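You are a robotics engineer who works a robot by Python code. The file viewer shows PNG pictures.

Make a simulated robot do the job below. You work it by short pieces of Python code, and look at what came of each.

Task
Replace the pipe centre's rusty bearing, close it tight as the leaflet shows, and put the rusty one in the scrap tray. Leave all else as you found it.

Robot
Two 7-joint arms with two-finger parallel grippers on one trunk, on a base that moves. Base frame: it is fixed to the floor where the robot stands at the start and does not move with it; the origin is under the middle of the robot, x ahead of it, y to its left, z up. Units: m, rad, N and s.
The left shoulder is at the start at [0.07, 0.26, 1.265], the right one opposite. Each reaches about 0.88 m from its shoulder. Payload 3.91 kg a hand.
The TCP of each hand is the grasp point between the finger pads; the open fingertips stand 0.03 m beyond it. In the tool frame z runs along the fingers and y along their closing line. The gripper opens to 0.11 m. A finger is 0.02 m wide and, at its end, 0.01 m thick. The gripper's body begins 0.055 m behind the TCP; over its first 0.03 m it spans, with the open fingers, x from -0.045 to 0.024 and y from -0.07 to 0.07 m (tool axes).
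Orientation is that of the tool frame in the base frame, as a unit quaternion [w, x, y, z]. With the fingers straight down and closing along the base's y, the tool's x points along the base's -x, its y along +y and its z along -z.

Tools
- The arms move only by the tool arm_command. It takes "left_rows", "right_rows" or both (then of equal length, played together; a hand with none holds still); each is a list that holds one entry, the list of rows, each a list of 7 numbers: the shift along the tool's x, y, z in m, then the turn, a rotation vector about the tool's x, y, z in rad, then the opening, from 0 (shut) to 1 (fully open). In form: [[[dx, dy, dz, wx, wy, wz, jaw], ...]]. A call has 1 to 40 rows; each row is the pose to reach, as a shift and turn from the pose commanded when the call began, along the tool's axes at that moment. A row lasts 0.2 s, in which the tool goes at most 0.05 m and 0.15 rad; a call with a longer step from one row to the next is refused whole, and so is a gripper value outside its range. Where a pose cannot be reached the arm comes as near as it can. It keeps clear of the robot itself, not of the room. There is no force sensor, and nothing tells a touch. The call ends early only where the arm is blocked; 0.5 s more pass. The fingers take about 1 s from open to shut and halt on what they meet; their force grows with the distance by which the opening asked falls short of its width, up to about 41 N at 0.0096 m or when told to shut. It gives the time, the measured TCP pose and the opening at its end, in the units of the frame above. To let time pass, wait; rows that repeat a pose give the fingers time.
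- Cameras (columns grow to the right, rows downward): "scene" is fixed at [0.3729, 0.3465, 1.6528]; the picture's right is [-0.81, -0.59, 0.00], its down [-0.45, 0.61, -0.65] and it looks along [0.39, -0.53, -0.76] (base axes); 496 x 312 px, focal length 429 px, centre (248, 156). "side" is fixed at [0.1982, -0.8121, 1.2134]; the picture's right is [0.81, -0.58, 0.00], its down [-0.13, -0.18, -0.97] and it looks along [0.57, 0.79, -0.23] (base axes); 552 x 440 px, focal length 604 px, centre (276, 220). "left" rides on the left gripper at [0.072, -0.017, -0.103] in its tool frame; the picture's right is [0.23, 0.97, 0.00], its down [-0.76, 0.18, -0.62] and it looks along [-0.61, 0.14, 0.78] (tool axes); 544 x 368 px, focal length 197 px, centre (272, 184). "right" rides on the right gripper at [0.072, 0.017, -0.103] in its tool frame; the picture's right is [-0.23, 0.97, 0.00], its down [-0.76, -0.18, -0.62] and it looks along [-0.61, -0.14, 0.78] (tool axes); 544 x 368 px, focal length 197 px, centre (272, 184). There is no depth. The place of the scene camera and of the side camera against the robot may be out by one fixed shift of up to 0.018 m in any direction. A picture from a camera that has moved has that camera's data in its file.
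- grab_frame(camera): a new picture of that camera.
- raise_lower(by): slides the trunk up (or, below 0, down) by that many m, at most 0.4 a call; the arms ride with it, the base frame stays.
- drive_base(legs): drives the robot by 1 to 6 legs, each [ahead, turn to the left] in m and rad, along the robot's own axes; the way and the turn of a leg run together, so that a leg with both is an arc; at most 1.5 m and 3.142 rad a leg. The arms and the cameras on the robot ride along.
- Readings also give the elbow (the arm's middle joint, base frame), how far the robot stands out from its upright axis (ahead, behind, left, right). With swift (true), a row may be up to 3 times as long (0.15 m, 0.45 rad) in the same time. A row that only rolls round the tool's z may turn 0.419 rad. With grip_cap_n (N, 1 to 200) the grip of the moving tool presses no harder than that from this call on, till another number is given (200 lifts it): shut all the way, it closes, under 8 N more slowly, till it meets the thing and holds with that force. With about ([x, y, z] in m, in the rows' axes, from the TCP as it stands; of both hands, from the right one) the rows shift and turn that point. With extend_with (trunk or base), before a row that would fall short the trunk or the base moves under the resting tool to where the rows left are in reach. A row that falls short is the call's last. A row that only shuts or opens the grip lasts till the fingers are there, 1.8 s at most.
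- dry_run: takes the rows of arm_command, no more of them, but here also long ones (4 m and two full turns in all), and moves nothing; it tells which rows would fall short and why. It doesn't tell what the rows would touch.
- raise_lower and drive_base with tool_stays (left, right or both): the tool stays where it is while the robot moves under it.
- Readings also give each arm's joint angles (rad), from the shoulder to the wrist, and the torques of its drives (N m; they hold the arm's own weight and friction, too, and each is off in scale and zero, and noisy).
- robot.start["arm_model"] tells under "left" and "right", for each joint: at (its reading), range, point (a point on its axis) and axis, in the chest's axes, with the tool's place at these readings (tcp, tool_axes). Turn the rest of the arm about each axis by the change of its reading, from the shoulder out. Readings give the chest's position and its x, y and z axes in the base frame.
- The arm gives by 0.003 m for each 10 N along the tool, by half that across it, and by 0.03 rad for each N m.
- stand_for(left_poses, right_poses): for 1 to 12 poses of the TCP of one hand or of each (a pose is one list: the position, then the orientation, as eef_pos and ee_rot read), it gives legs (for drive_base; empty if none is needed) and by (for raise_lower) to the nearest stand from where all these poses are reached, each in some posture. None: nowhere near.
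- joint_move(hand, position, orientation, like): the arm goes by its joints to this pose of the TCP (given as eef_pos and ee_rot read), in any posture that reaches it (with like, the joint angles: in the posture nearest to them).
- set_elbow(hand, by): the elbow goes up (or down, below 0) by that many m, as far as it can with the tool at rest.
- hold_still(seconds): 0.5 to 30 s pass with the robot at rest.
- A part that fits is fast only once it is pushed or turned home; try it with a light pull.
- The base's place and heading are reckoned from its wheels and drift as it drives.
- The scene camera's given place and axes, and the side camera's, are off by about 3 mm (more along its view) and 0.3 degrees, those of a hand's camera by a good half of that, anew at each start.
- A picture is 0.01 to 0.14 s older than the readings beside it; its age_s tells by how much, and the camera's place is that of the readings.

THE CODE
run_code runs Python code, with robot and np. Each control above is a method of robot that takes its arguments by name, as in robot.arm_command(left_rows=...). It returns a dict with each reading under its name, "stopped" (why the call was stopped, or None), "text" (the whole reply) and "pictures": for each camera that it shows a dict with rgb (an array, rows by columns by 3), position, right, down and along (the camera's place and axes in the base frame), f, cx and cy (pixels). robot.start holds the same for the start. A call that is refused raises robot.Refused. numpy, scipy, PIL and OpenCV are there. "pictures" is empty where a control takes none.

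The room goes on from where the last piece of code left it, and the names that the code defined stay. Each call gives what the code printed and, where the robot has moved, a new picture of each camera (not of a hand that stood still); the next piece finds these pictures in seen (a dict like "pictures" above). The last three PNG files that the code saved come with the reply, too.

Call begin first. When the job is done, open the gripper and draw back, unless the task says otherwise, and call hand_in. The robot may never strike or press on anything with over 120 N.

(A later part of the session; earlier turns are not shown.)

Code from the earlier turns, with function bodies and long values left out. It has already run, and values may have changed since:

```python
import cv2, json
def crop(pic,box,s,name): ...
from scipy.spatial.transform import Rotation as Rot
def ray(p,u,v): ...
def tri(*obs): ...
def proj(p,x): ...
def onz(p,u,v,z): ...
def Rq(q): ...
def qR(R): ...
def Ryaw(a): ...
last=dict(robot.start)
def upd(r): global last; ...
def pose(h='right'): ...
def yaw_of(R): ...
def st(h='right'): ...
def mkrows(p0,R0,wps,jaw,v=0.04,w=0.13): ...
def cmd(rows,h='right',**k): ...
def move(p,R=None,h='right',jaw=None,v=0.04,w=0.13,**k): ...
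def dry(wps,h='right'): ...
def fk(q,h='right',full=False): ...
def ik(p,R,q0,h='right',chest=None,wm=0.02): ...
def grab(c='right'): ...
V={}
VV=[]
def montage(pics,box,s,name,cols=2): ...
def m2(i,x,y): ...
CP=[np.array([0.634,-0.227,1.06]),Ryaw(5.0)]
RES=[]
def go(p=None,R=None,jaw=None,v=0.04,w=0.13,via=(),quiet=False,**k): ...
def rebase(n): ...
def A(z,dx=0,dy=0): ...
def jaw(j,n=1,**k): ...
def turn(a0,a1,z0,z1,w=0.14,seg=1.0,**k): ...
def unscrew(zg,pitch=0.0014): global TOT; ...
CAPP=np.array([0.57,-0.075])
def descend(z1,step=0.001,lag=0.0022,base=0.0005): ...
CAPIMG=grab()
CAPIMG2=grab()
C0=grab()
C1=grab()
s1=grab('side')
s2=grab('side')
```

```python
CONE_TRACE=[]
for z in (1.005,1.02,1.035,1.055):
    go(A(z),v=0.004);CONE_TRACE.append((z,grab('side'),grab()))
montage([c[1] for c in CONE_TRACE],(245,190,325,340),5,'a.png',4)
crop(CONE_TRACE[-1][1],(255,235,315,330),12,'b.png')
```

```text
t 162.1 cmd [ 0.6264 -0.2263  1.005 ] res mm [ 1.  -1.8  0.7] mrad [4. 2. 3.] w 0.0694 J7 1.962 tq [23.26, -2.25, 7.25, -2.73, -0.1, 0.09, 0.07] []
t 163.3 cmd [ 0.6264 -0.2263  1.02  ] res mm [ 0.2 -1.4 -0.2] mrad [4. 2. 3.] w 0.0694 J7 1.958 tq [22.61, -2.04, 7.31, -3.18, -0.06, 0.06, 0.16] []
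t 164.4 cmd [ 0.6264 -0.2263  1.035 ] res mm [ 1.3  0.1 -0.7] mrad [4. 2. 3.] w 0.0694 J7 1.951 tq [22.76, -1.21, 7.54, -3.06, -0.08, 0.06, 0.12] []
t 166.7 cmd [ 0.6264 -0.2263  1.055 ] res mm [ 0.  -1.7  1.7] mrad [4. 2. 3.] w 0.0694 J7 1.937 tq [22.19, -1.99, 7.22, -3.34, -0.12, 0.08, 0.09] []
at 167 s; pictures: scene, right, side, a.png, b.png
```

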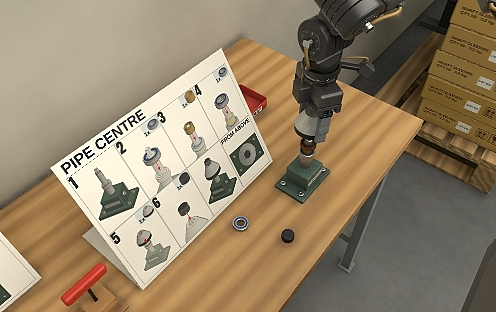

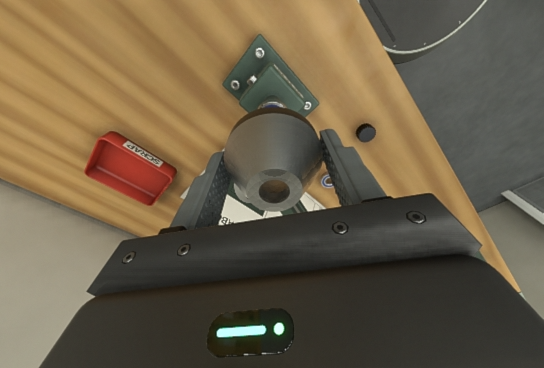

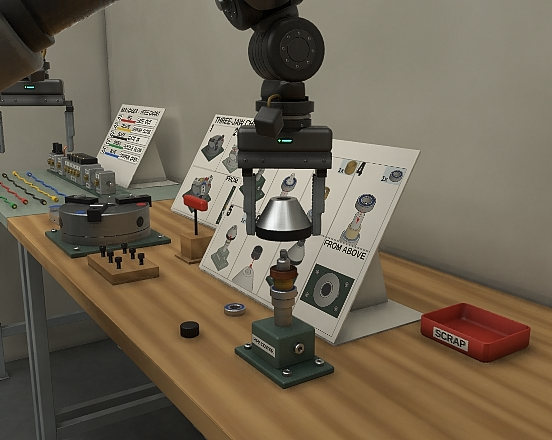

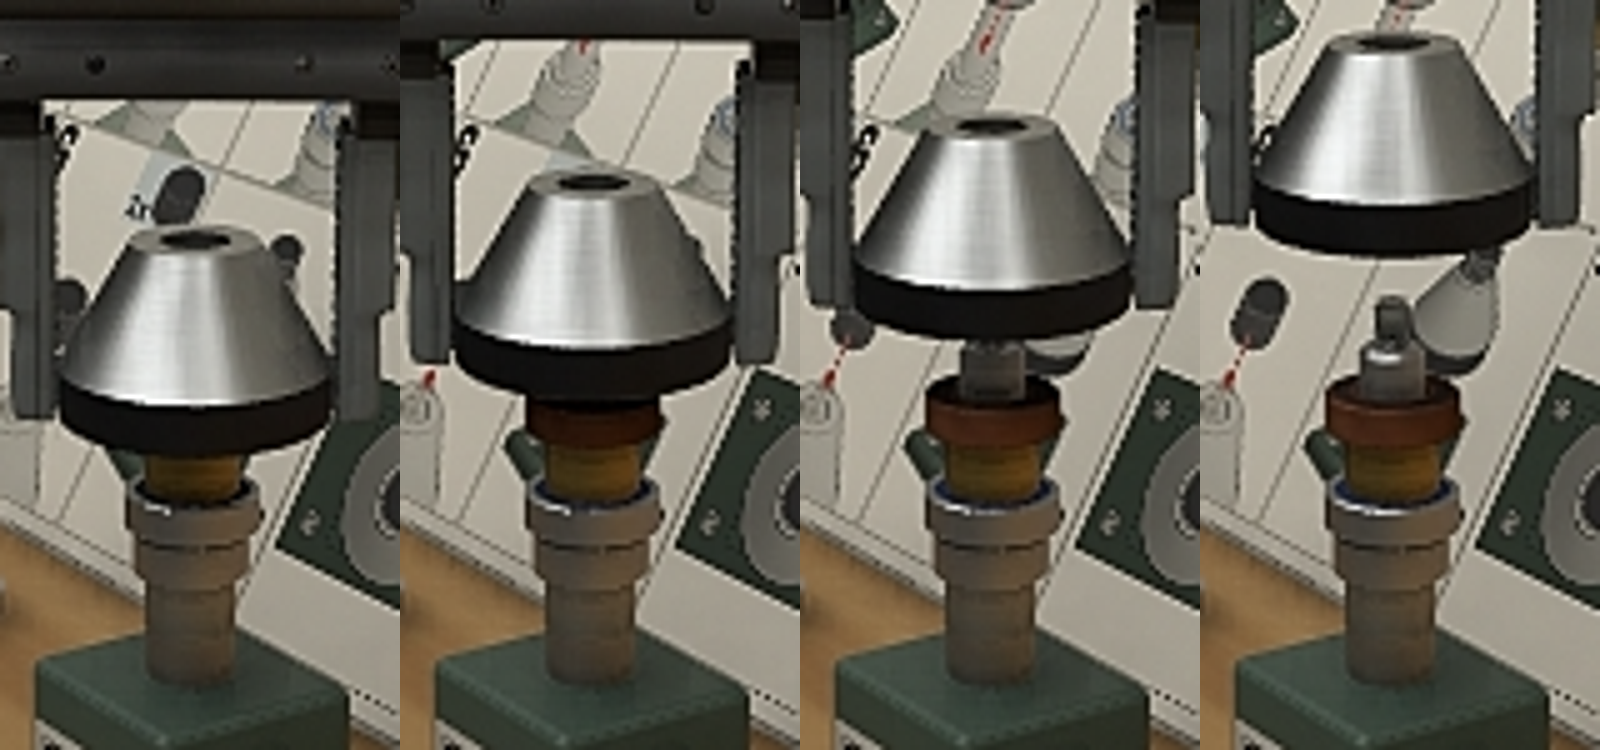

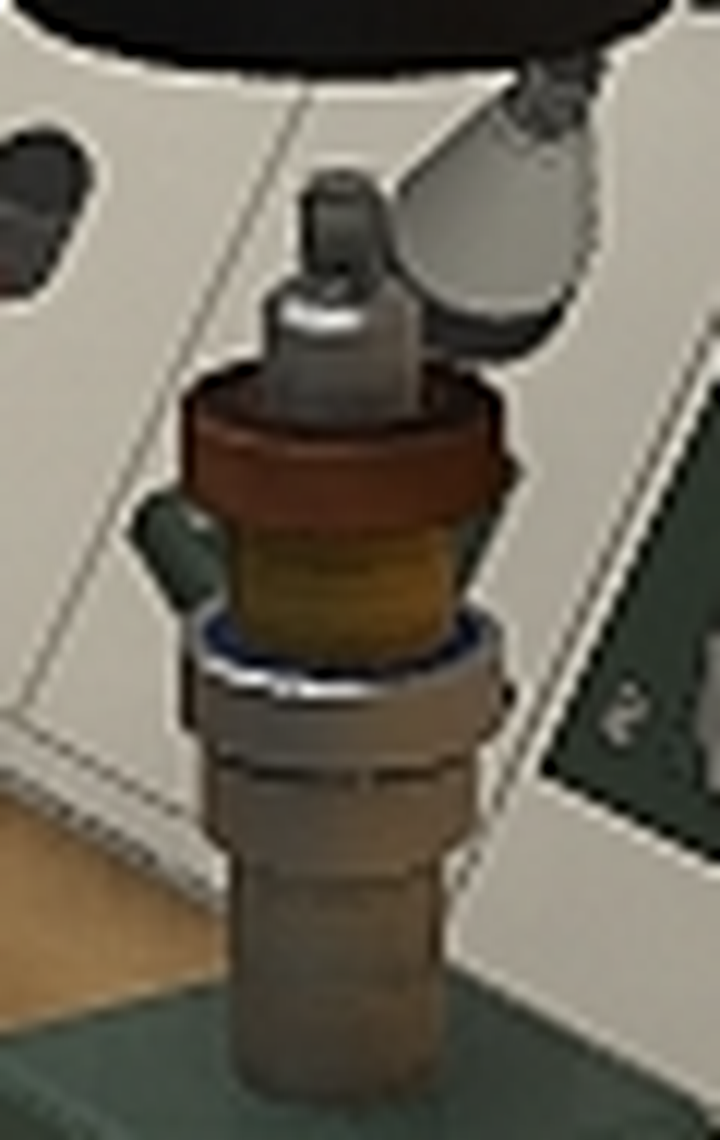

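```python
STACK0=CONE_TRACE[-1][1]
CONEP=np.array([0.61,-0.41])
go([*CONEP,1.055],v=0.03)
go([*CONEP,0.895],v=0.025)
go([*CONEP,0.886],v=0.004)
ims=[]
for z in (0.884,0.8825,0.881,0.8795):
    go([*CONEP,z]);ims.append(grab('side'))
u,v=proj(ims[0],[*CONEP,0.875]).astype(int);print(u,v)
montage(ims,(u-50,v-50,u+50,v+45),6,'a.png')
def dz_img(a,b,box):
    A_=cv2.cvtColor(a['rgb'],cv2.COLOR_RGB2GRAY).astype(np.float32);B_=cv2.cvtColor(b['rgb'],cv2.COLOR_RGB2GRAY).astype(np.float32)
    x0,y0,x1,y1=[int(t) for t in box]
    W=np.array([[1,0,x0],[0,1,y0]],np.float32)
    cc,W=cv2.findTransformECC(A_[y0:y1,x0:x1],B_,W,cv2.MOTION_TRANSLATION,(3,100,1e-6),None,3)
    return np.round([W[0,2]-x0,W[1,2]-y0,cc],2)
for i in ims[1:]: print(dz_img(ims[0],i,(u-30,v-25,u+30,v+25)))
```

```text
t 168.7 cmd [ 0.61  -0.41   1.055] res mm [ 0.2  0.3 -0.5] mrad [1. 3. 3.] w 0.0694 J7 1.471 tq [19.29, -7.71, 7.37, -2.78, -0.15, 0.1, 0.06] []
t 170.7 cmd [ 0.61  -0.41   0.895] res mm [-1.5 -1.7 -0.8] mrad [4. 2. 3.] w 0.0694 J7 1.48 tq [21.24, -3.27, 7.55, -0.94, -0.11, 0.06, 0.17] []
t 171.7 cmd [ 0.61  -0.41   0.886] res mm [ 0.   0.  -1.8] mrad [4. 2. 3.] w 0.0694 J7 1.477 tq [20.41, -2.88, 7.72, -0.57, -0.03, 0.0, 0.16] []
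t 172.4 cmd [ 0.61  -0.41   0.884] res mm [-0.2 -0.8  0. ] mrad [4. 2. 3.] w 0.0694 J7 1.475 tq [20.91, -3.69, 7.15, -0.6, -0.05, 0.08, 0.1] []
t 172.9 cmd [ 0.61   -0.41    0.8825] res mm [ 0.2 -1.7 -0.7] mrad [4. 2. 3.] w 0.0694 J7 1.473 tq [20.64, -4.16, 7.6, -1.19, -0.05, 0.0, 0.14] []
t 173.6 cmd [ 0.61  -0.41   0.881] res mm [0.3 0.3 0. ] mrad [4. 2. 3.] w 0.0694 J7 1.473 tq [20.57, -3.81, 7.74, -0.75, -0.06, 0.01, 0.2] []
t 173.9 cmd [ 0.61   -0.41    0.8795] res mm [0.4 0.4 1.5] mrad [9. 5. 3.] w 0.0694 J7 1.471 tq [19.34, -3.46, 7.15, -1.29, 0.02, -0.13, 0.1] []
370 412
[0.62 1.42 1.  ]
[0.17 1.53 1.  ]
[-0.24  1.44  1.  ]
at 174 s; pictures: scene, right, side, a.png
```

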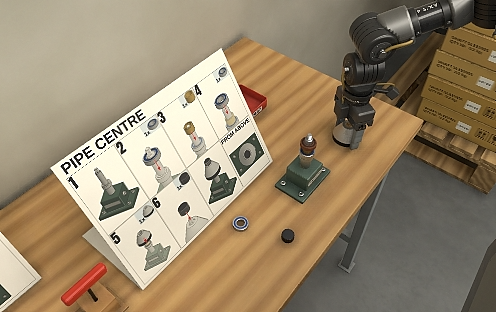

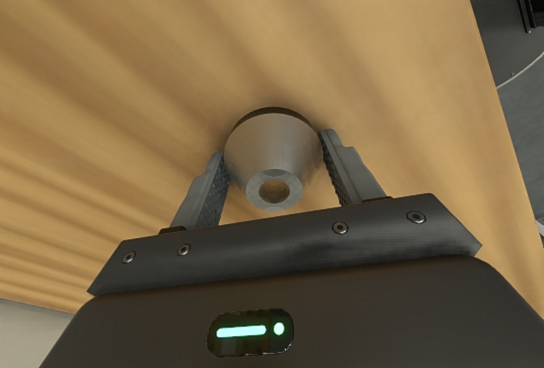

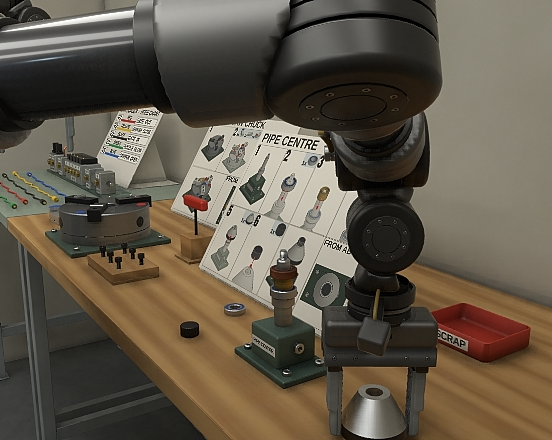

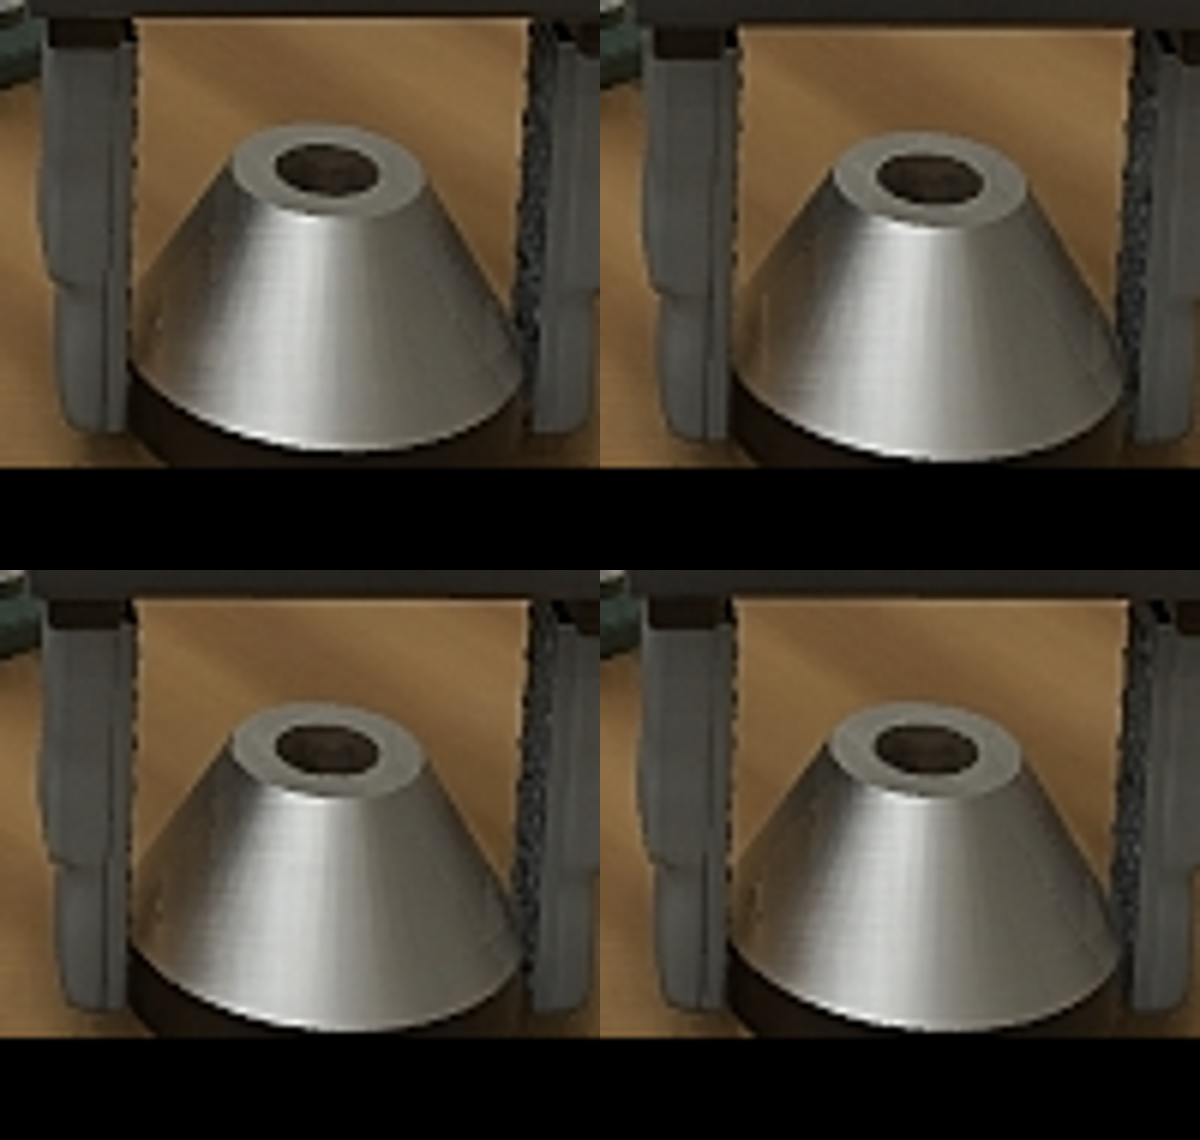

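```python
go([*CONEP,0.8815]);K0=grab()
jaw(0.85,2);K1=grab()
print(dz_img(K0,K1,(240,115,305,205)))
go([*CONEP,0.95],v=0.015)
go([*CONEP,1.06],v=0.04)
go(A(1.06),jaw=0.5)
B0=grab()
go(A(1.015),v=0.015);B1=grab()
go(A(1.002),v=0.005);B2=grab()
montage([B0,B1,B2],(222,85,322,205),5,'a.png',3)
crop(grab('side'),(245,230,325,330),9,'b.png')
```

```text
t 174.5 cmd [ 0.61   -0.41    0.8815] res mm [-1.  -2.2 -0.3] mrad [5. 3. 3.] w 0.0694 J7 1.471 tq [20.91, -3.36, 7.59, -1.21, -0.11, -0.04, 0.17] []
jaw 0.85 w 0.0936 res mm [-0.5 -2.  -0.1] mrad [5. 3. 3.] tq [17.73, -3.13, 6.01, -1.01, -0.02, 0.0, 0.08]
[ 0.03 -0.87  0.99]
t 177.0 cmd [ 0.61 -0.41  0.95] res mm [-1.6  0.1  1.2] mrad [5. 3. 3.] w 0.0936 J7 1.491 tq [17.22, -4.84, 6.52, -1.41, -0.06, 0.1, 0.07] []
t 178.6 cmd [ 0.61 -0.41  1.06] res mm [ 1.3 -0.3  0.2] mrad [5. 3. 3.] w 0.0936 J7 1.464 tq [16.09, -6.96, 5.91, -3.2, 0.04, -0.06, 0.1] []
t 180.1 cmd [ 0.6264 -0.2263  1.06  ] res mm [-0.6 -1.9  1.3] mrad [1. 3. 1.] w 0.0546 J7 1.936 tq [18.98, -1.92, 5.67, -2.62, -0.04, -0.01, 0.14] []
t 181.4 cmd [ 0.6264 -0.2263  1.015 ] res mm [ 1.5 -0.6  1.1] mrad [4. 2. 1.] w 0.0546 J7 1.953 tq [20.17, -1.84, 5.84, -2.05, -0.02, -0.04, 0.1] []
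t 182.4 cmd [ 0.6264 -0.2263  1.002 ] res mm [ 0.6 -1.4  0.9] mrad [5. 3. 1.] w 0.0546 J7 1.96 tq [20.07, -2.38, 5.8, -2.45, -0.02, -0.01, 0.02] []
at 182 s; pictures: scene, right, side, a.png, b.png
```

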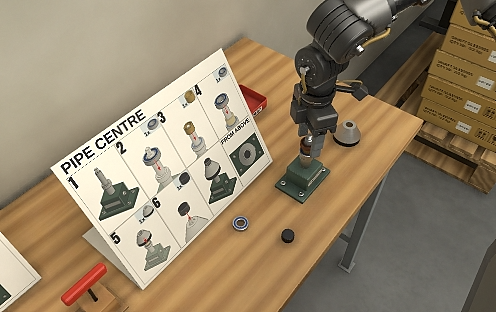

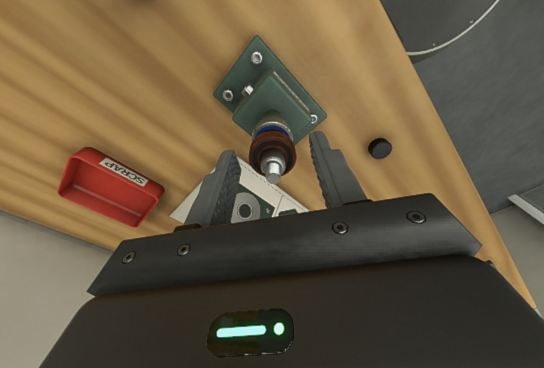

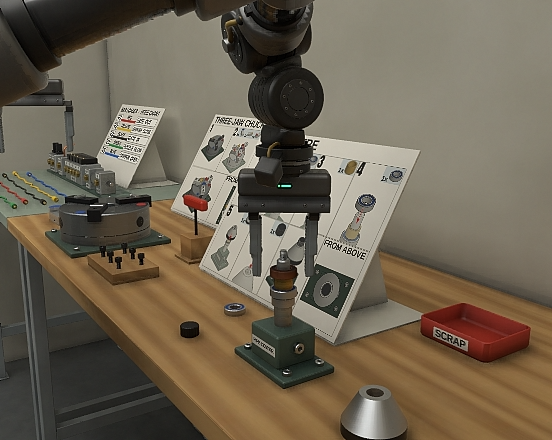

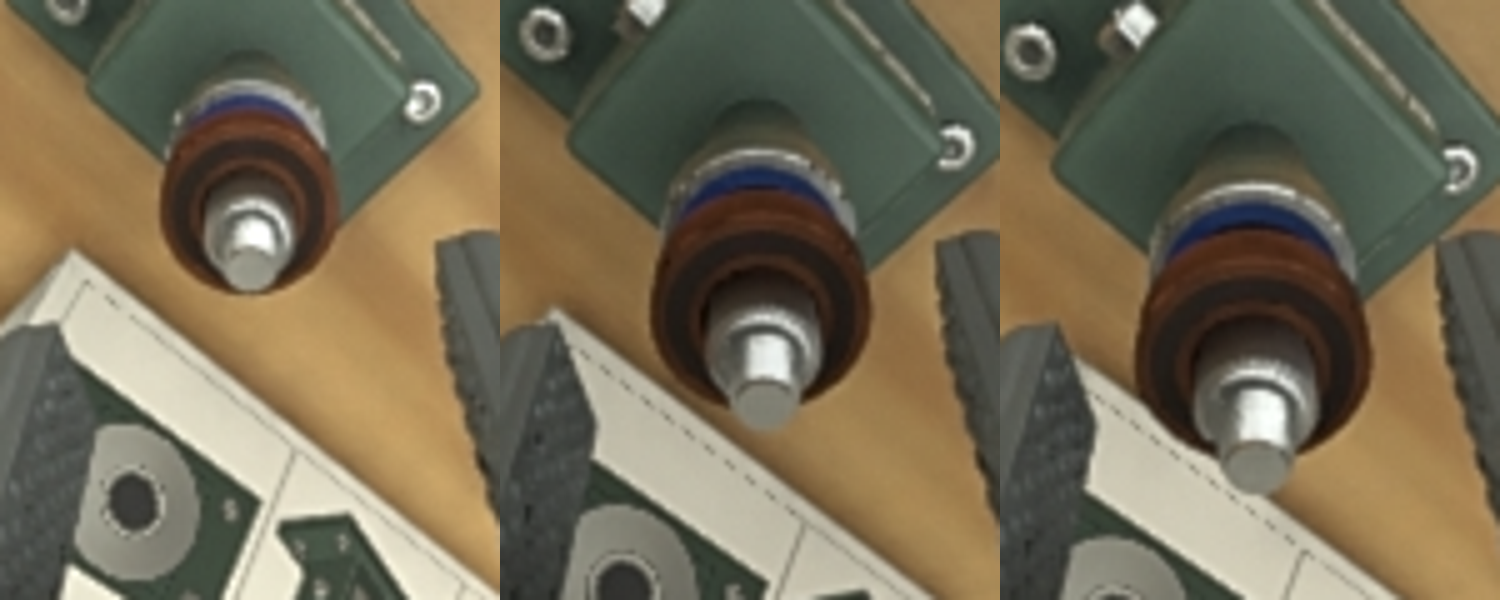

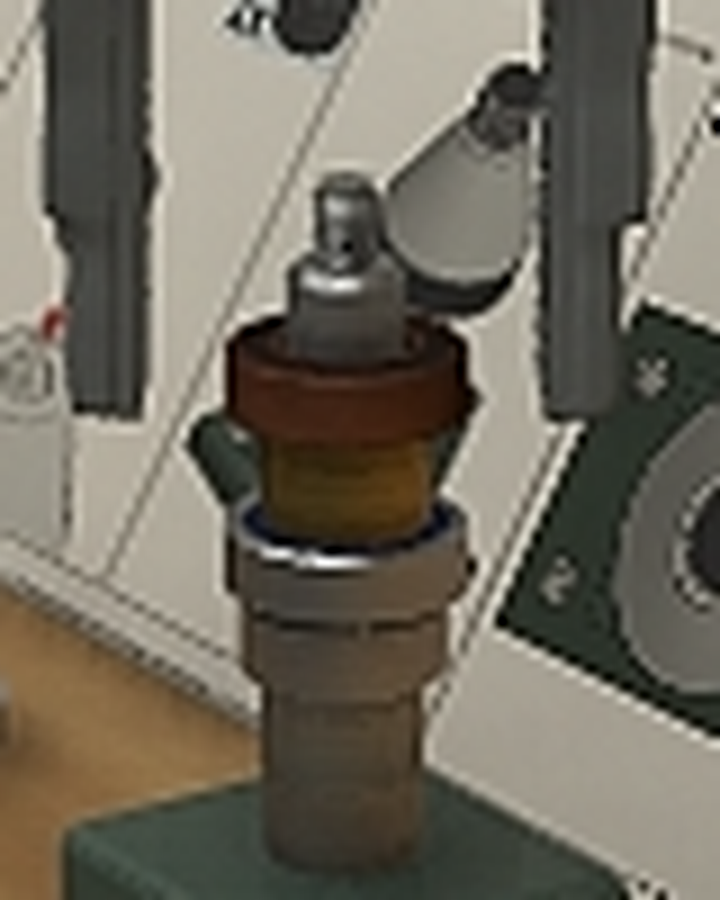

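```python
go(A(1.001))
jaw(0,2)
RT=[(1.001,grab('side'),grab())]
for z in (1.005,1.016,1.026,1.04):
    go(A(z),v=0.003);RT.append((z,grab('side'),grab()))
montage([c[1] for c in RT],(255,220,315,320),5,'a.png',5)
montage([c[2] for c in RT],(232,100,312,200),4,'b.png',5)
```

```text
t 183.0 cmd [ 0.6264 -0.2263  1.001 ] res mm [ 1.1 -0.5  0.1] mrad [5. 3. 1.] w 0.0546 J7 1.96 tq [19.55, -1.84, 5.84, -2.2, 0.01, 0.0, 0.15] []
jaw 0 w 0.0341 res mm [ 1.3 -0.4  0. ] mrad [4. 5. 1.] tq [20.08, -2.14, 6.26, -1.78, 0.02, 0.01, 0.08]
t 185.2 cmd [ 0.6264 -0.2263  1.005 ] res mm [ 1.  -0.3  2.1] mrad [5. 3. 1.] w 0.0341 J7 1.958 tq [19.79, -1.19, 5.43, -1.65, -0.42, 0.26, 0.12] []
t 186.5 cmd [ 0.6264 -0.2263  1.016 ] res mm [-0.8 -0.6  0.1] mrad [5. 3. 1.] w 0.0341 J7 1.96 tq [20.89, -1.04, 5.57, -2.17, -0.6, 0.3, 0.08] []
t 187.6 cmd [ 0.6264 -0.2263  1.026 ] res mm [-0.2 -2.6 -0.7] mrad [5. 3. 1.] w 0.0341 J7 1.955 tq [20.37, -2.18, 6.44, -2.64, -0.12, 0.09, 0.0] []
t 188.9 cmd [ 0.6264 -0.2263  1.04  ] res mm [ 0.4 -1.3  1.2] mrad [5. 3. 4.] w 0.0341 J7 1.946 tq [20.25, -1.83, 6.14, -2.0, -0.09, 0.18, 0.05] []
at 189 s; pictures: scene, right, side, a.png, b.png
```

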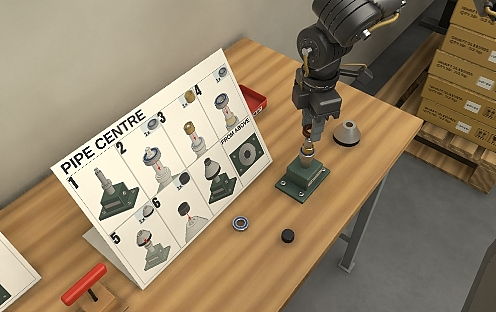

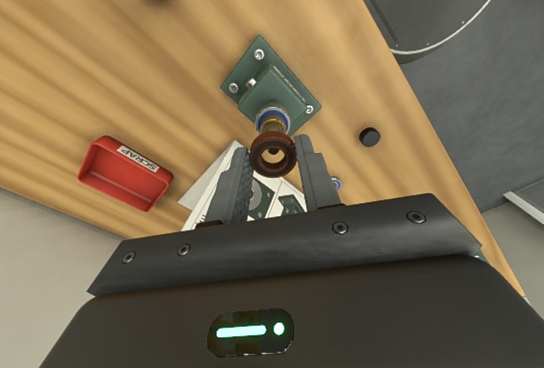

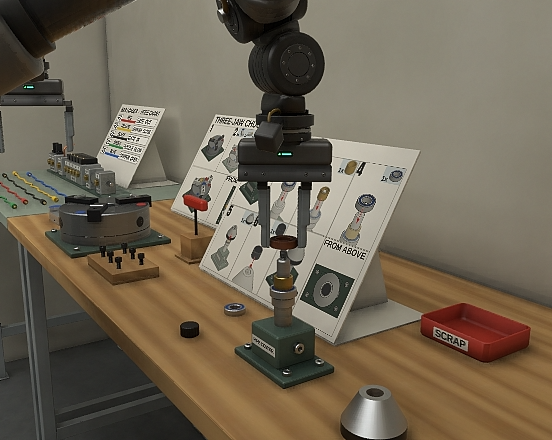

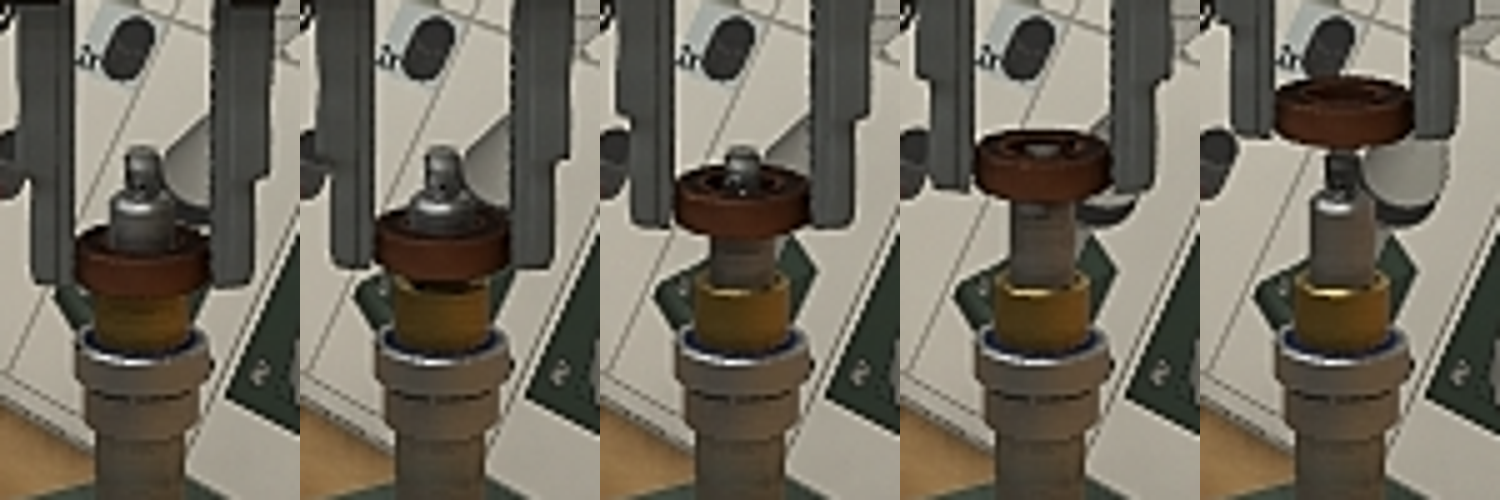

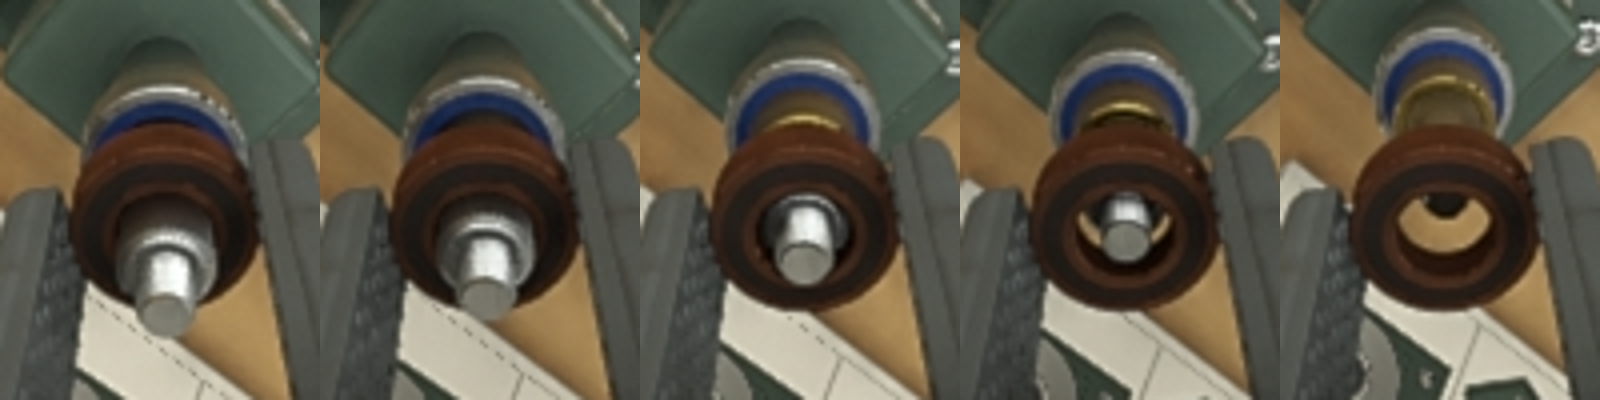

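```python
h=RT[-1][2]
crop(h,(60,115,240,245),6,'a.png')
def Rt(tilt,yaw=0): return Rot.from_rotvec([0,-tilt,0])*Ryaw(yaw)
print(Rt(0.26).apply([0,0,1]))
dry([([0.626,-0.226,1.06],Ryaw(0.95)),([0.66,-0.35,1.04],Ryaw(0)),([0.80,-0.345,1.0],Rt(0.26)),([0.865,-0.34,0.94],Rt(0.26)),([0.868,-0.34,0.888],Rt(0.26))])
q,e,m=ik(np.array([0.868,-0.34,0.888]),Rt(0.26),np.array(last['right_joint angles']));print(q,e,m);print(np.array(fk(q,full=True)[2])+last['chest position'])
```

```text
[ 0.2571  0.     -0.9664]
every row is in reach
[ 1.5866  0.2625 -2.0888  0.5187 -1.048   0.3566  1.9865] 0.0004240562192147698 0.41812842862556554
[[ 0.1871 -0.1883  1.1882]
 [ 0.1871 -0.2606  1.1882]
 [ 0.2967 -0.2901  1.19  ]
 [ 0.5598 -0.3329  1.1789]
 [ 0.7899 -0.3153  1.139 ]
 [ 0.8191 -0.3401  1.0716]
 [ 0.8332 -0.34    1.0185]]
at 189 s; pictures: scene, side, a.png
```

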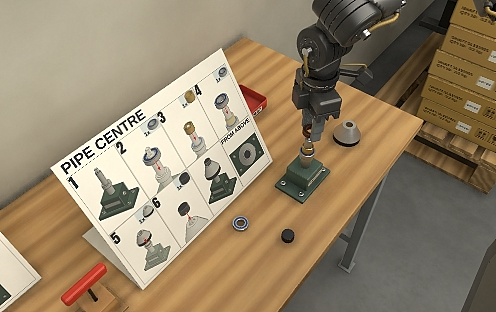

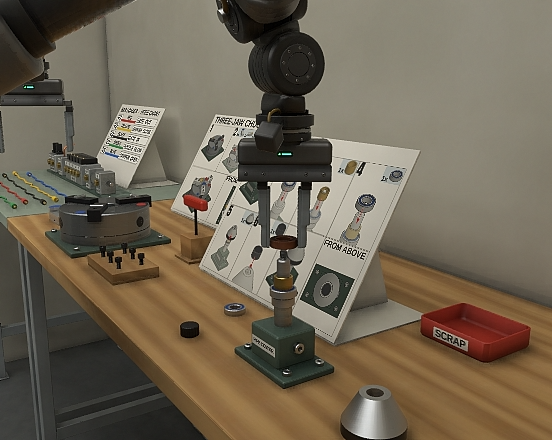

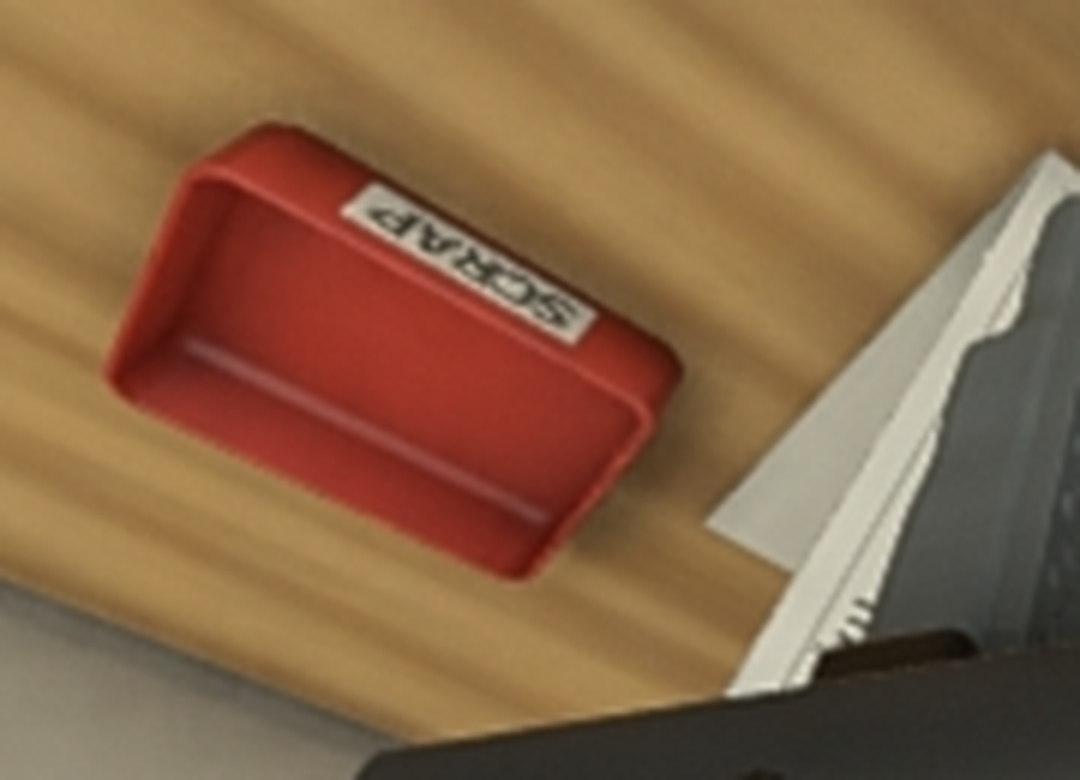

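```python
for x,y in [(195,162),(660,405),(530,588),(98,385)]: print(onz(h,60+x/6,115+y/6,0.878))
for x,y in [(1052,148),(705,523)]: print('leaflet',onz(h,60+x/6,115+y/6,0.852))
go(A(1.06),v=0.02)
go([0.68,-0.355,1.04],Ryaw(0),v=0.03)
go([0.79,-0.355,0.98],Rt(0.26),v=0.025)
T0=grab();crop(T0,(150,100,420,260),4,'a.png')
```

```text
[ 0.8437 -0.3857  0.878 ]
[ 0.8417 -0.2689  0.878 ]
[ 0.942  -0.2688  0.878 ]
[ 0.9382 -0.3898  0.878 ]
leaflet [ 0.7155 -0.2264  0.852 ]
leaflet [ 0.9072 -0.2353  0.852 ]
t 190.0 cmd [ 0.6264 -0.2263  1.06  ] res mm [ 1.3 -0.8  1.3] mrad [5. 3. 4.] w 0.0341 J7 1.932 tq [19.98, -2.32, 6.32, -2.99, -0.09, 0.11, 0.19] []
t 192.1 cmd [ 0.68  -0.355  1.04 ] res mm [ 1.  -0.8 -0.3] mrad [-2.  0.  2.] w 0.0341 J7 2.409 tq [20.68, -4.35, 6.09, -2.6, -0.07, -0.03, 0.09] []
t 194.4 cmd [ 0.79  -0.355  0.98 ] res mm [ 0.9 -0.4  0.3] mrad [6. 1. 3.] w 0.0341 J7 2.321 tq [23.66, -2.94, 6.1, -3.03, 0.29, -0.12, 0.13] []
at 194 s; pictures: scene, right, side, a.png
```

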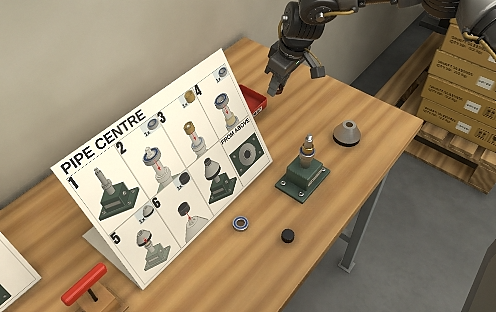

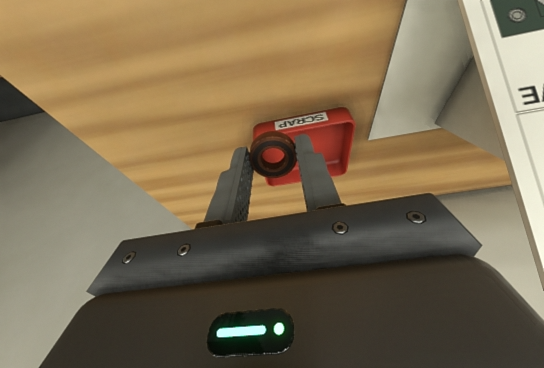

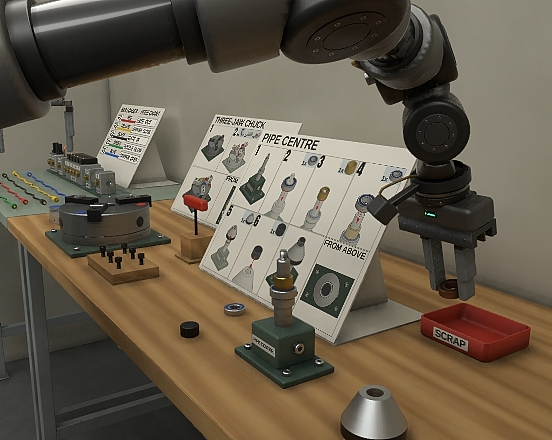

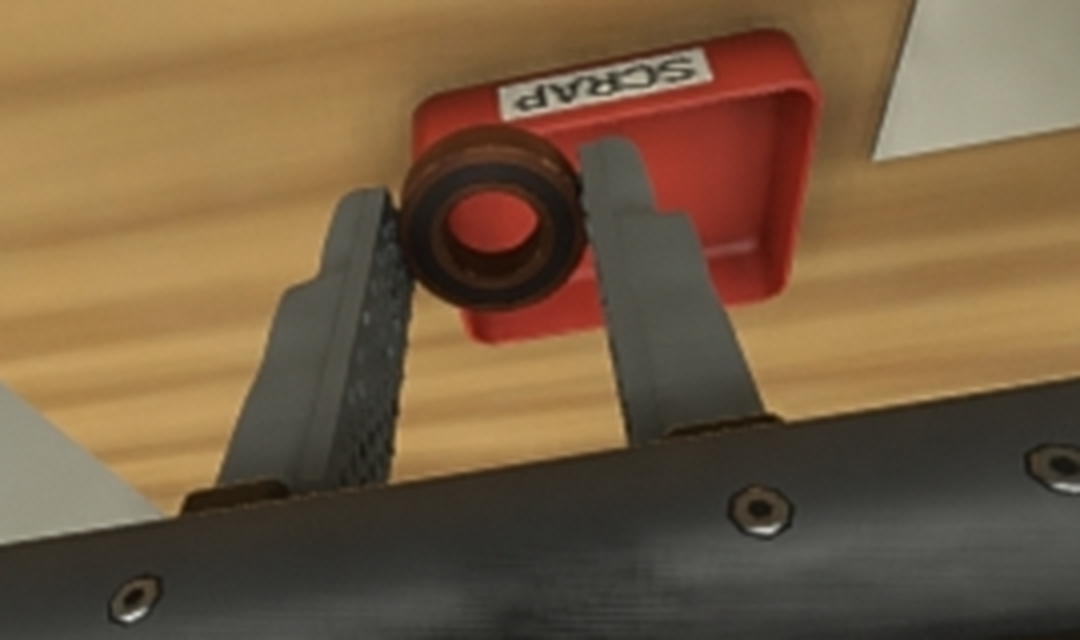

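```python
for x,y in [(410,140),(822,85),(785,300),(470,350)]: print(onz(T0,150+x/4,100+y/4,0.878))
go([0.868,-0.342,0.935],v=0.02)
T1=grab('side')
go([0.872,-0.340,0.895],v=0.008)
go([0.872,-0.340,0.889],v=0.002)
montage([T1,grab('side')],(380,150,552,380),4,'a.png')
```

```text
[ 0.8353 -0.3827  0.878 ]
[ 0.8477 -0.266   0.878 ]
[ 0.9459 -0.2684  0.878 ]
[ 0.941  -0.3904  0.878 ]
t 196.7 cmd [ 0.868 -0.342  0.935] res mm [ 2.4 -0.9  1. ] mrad [-3. -3.  4.] w 0.0341 J7 2.133 tq [26.49, -1.12, 2.82, -4.0, 0.37, -0.01, 0.07] []
t 198.4 cmd [ 0.872 -0.34   0.895] res mm [ 0.2  0.9 -1.1] mrad [-3. -3.  4.] w 0.0341 J7 2.126 tq [28.37, -0.18, 2.46, -3.93, 0.23, -0.09, 0.11] []
t 199.6 cmd [ 0.872 -0.34   0.889] res mm [ 1.   0.7 -0.7] mrad [-3. -1.  4.] w 0.0341 J7 2.124 tq [27.33, -0.37, 2.33, -3.48, 0.37, -0.1, 0.06] []
at 200 s; pictures: scene, right, side, a.png
```

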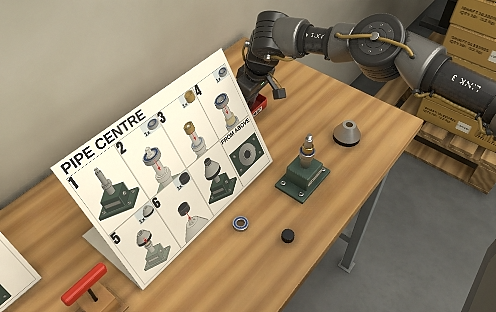

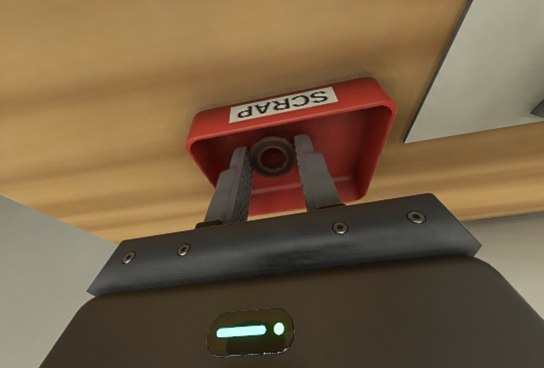

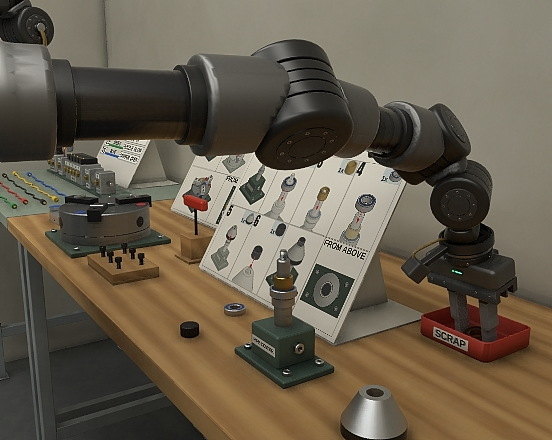

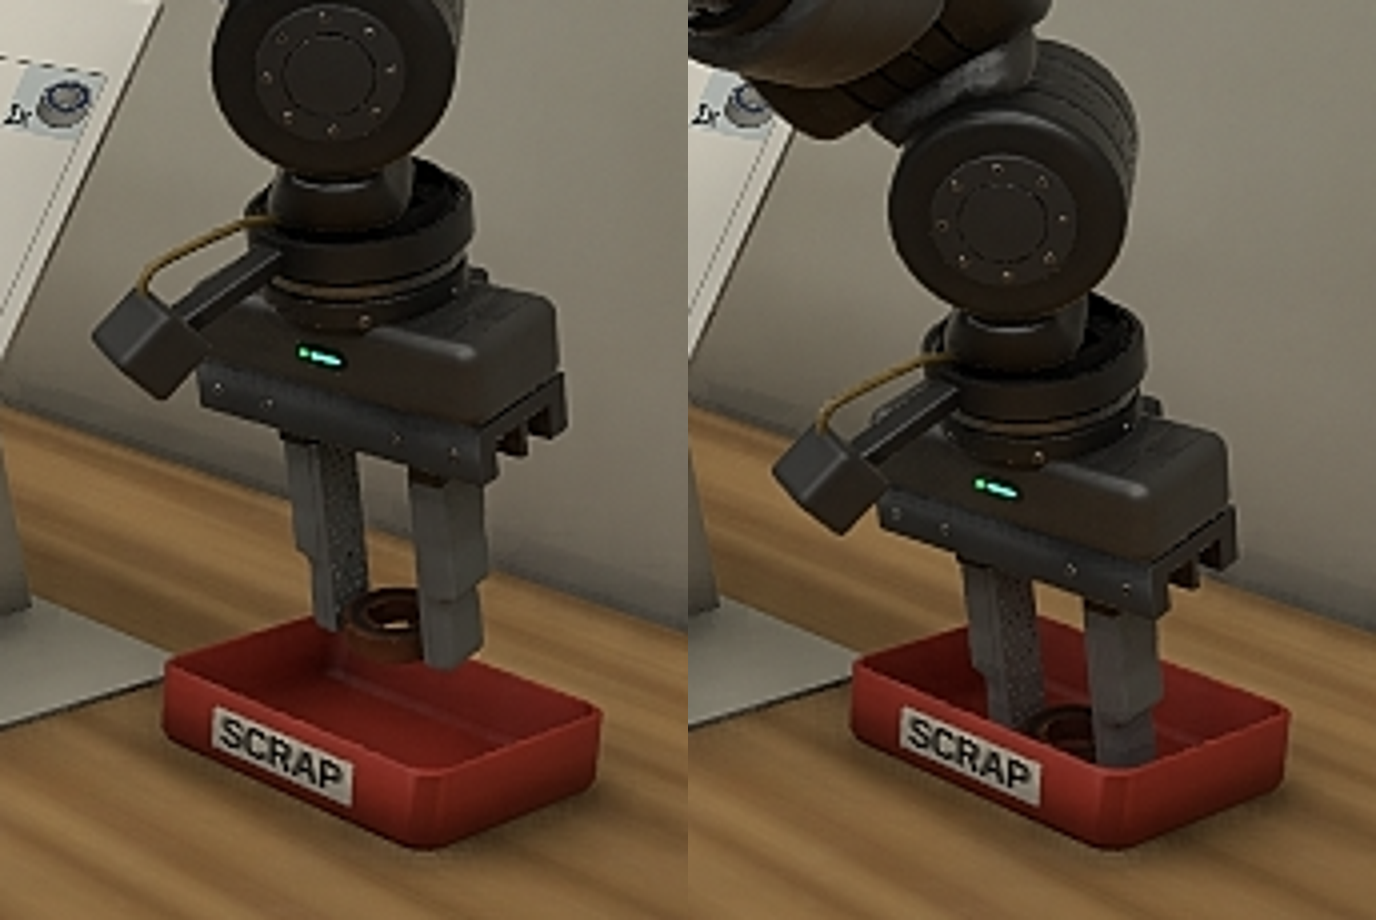

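```python
go([0.872,-0.340,0.8875])
jaw(0.41,2)
go([0.868,-0.342,0.935],v=0.012)
T2=grab();crop(T2,(170,60,400,240),4,'a.png')
go([0.79,-0.355,0.98],v=0.025)
go([0.68,-0.355,1.05],Ryaw(0.3),v=0.03)
go([0.62,-0.227,1.08],Ryaw(0.95),v=0.035)
NB=onz(V['a'],170+856/4,20+408/4,0.86);print(NB, onz(VV[0],0,0,0.86))
go([0.64,-0.06,1.06],v=0.035,jaw=0.5)
go([NB[0],NB[1],0.96],v=0.025)
N0=grab();crop(N0,(222,70,322,170),8,'b.png')
```

```text
t 200.2 cmd [ 0.872  -0.34    0.8875] res mm [ 0.  -0.4  0.3] mrad [-3. -3.  4.] w 0.0341 J7 2.126 tq [26.98, -0.26, 2.19, -3.72, 0.36, -0.1, 0.09] []
jaw 0.41 w 0.0445 res mm [1.5 1.8 0.9] mrad [-3. -3.  4.] tq [27.18, -0.77, 2.99, -3.85, 0.3, -0.04, 0.15]
t 202.2 cmd [ 0.868 -0.342  0.935] res mm [ 1.7 -0.3 -0.1] mrad [-3. -3.  4.] w 0.0445 J7 2.107 tq [26.87, -0.69, 3.33, -3.41, 0.28, 0.03, 0.04] []
t 203.6 cmd [ 0.79  -0.355  0.98 ] res mm [ 1.6  1.6 -0.1] mrad [-3. -5.  4.] w 0.0445 J7 2.292 tq [23.33, -2.58, 5.67, -2.7, 0.2, 0.03, 0.1] []
t 205.1 cmd [ 0.68  -0.355  1.05 ] res mm [-0.1 -0.7  0.6] mrad [ 0. -2.  5.] w 0.0445 J7 2.108 tq [20.65, -4.38, 5.16, -3.16, -0.13, 0.09, 0.07] []
t 206.8 cmd [ 0.62  -0.227  1.08 ] res mm [ 2.  -2.1 -0.3] mrad [ 3. -1.  6.] w 0.0445 J7 1.934 tq [18.8, -2.16, 5.58, -3.37, 0.02, 0.13, 0.15] []
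[ 0.6697 -0.0396  0.86  ] [ 0.5554 -0.5367  0.86  ]
t 208.4 cmd [ 0.64 -0.06  1.06] res mm [-2.4 -0.1 -0.9] mrad [ 3. -1.  6.] w 0.0547 J7 2.129 tq [20.09, 1.58, 5.67, -3.07, -0.01, 0.02, 0.09] []
t 209.9 cmd [ 0.6697 -0.0396  0.96  ] res mm [-1.1  1.   0.7] mrad [2. 1. 6.] w 0.0547 J7 2.08 tq [22.94, 1.51, 5.61, -2.33, -0.03, -0.11, 0.13] []
at 210 s; pictures: scene, right, side, a.png, b.png
```

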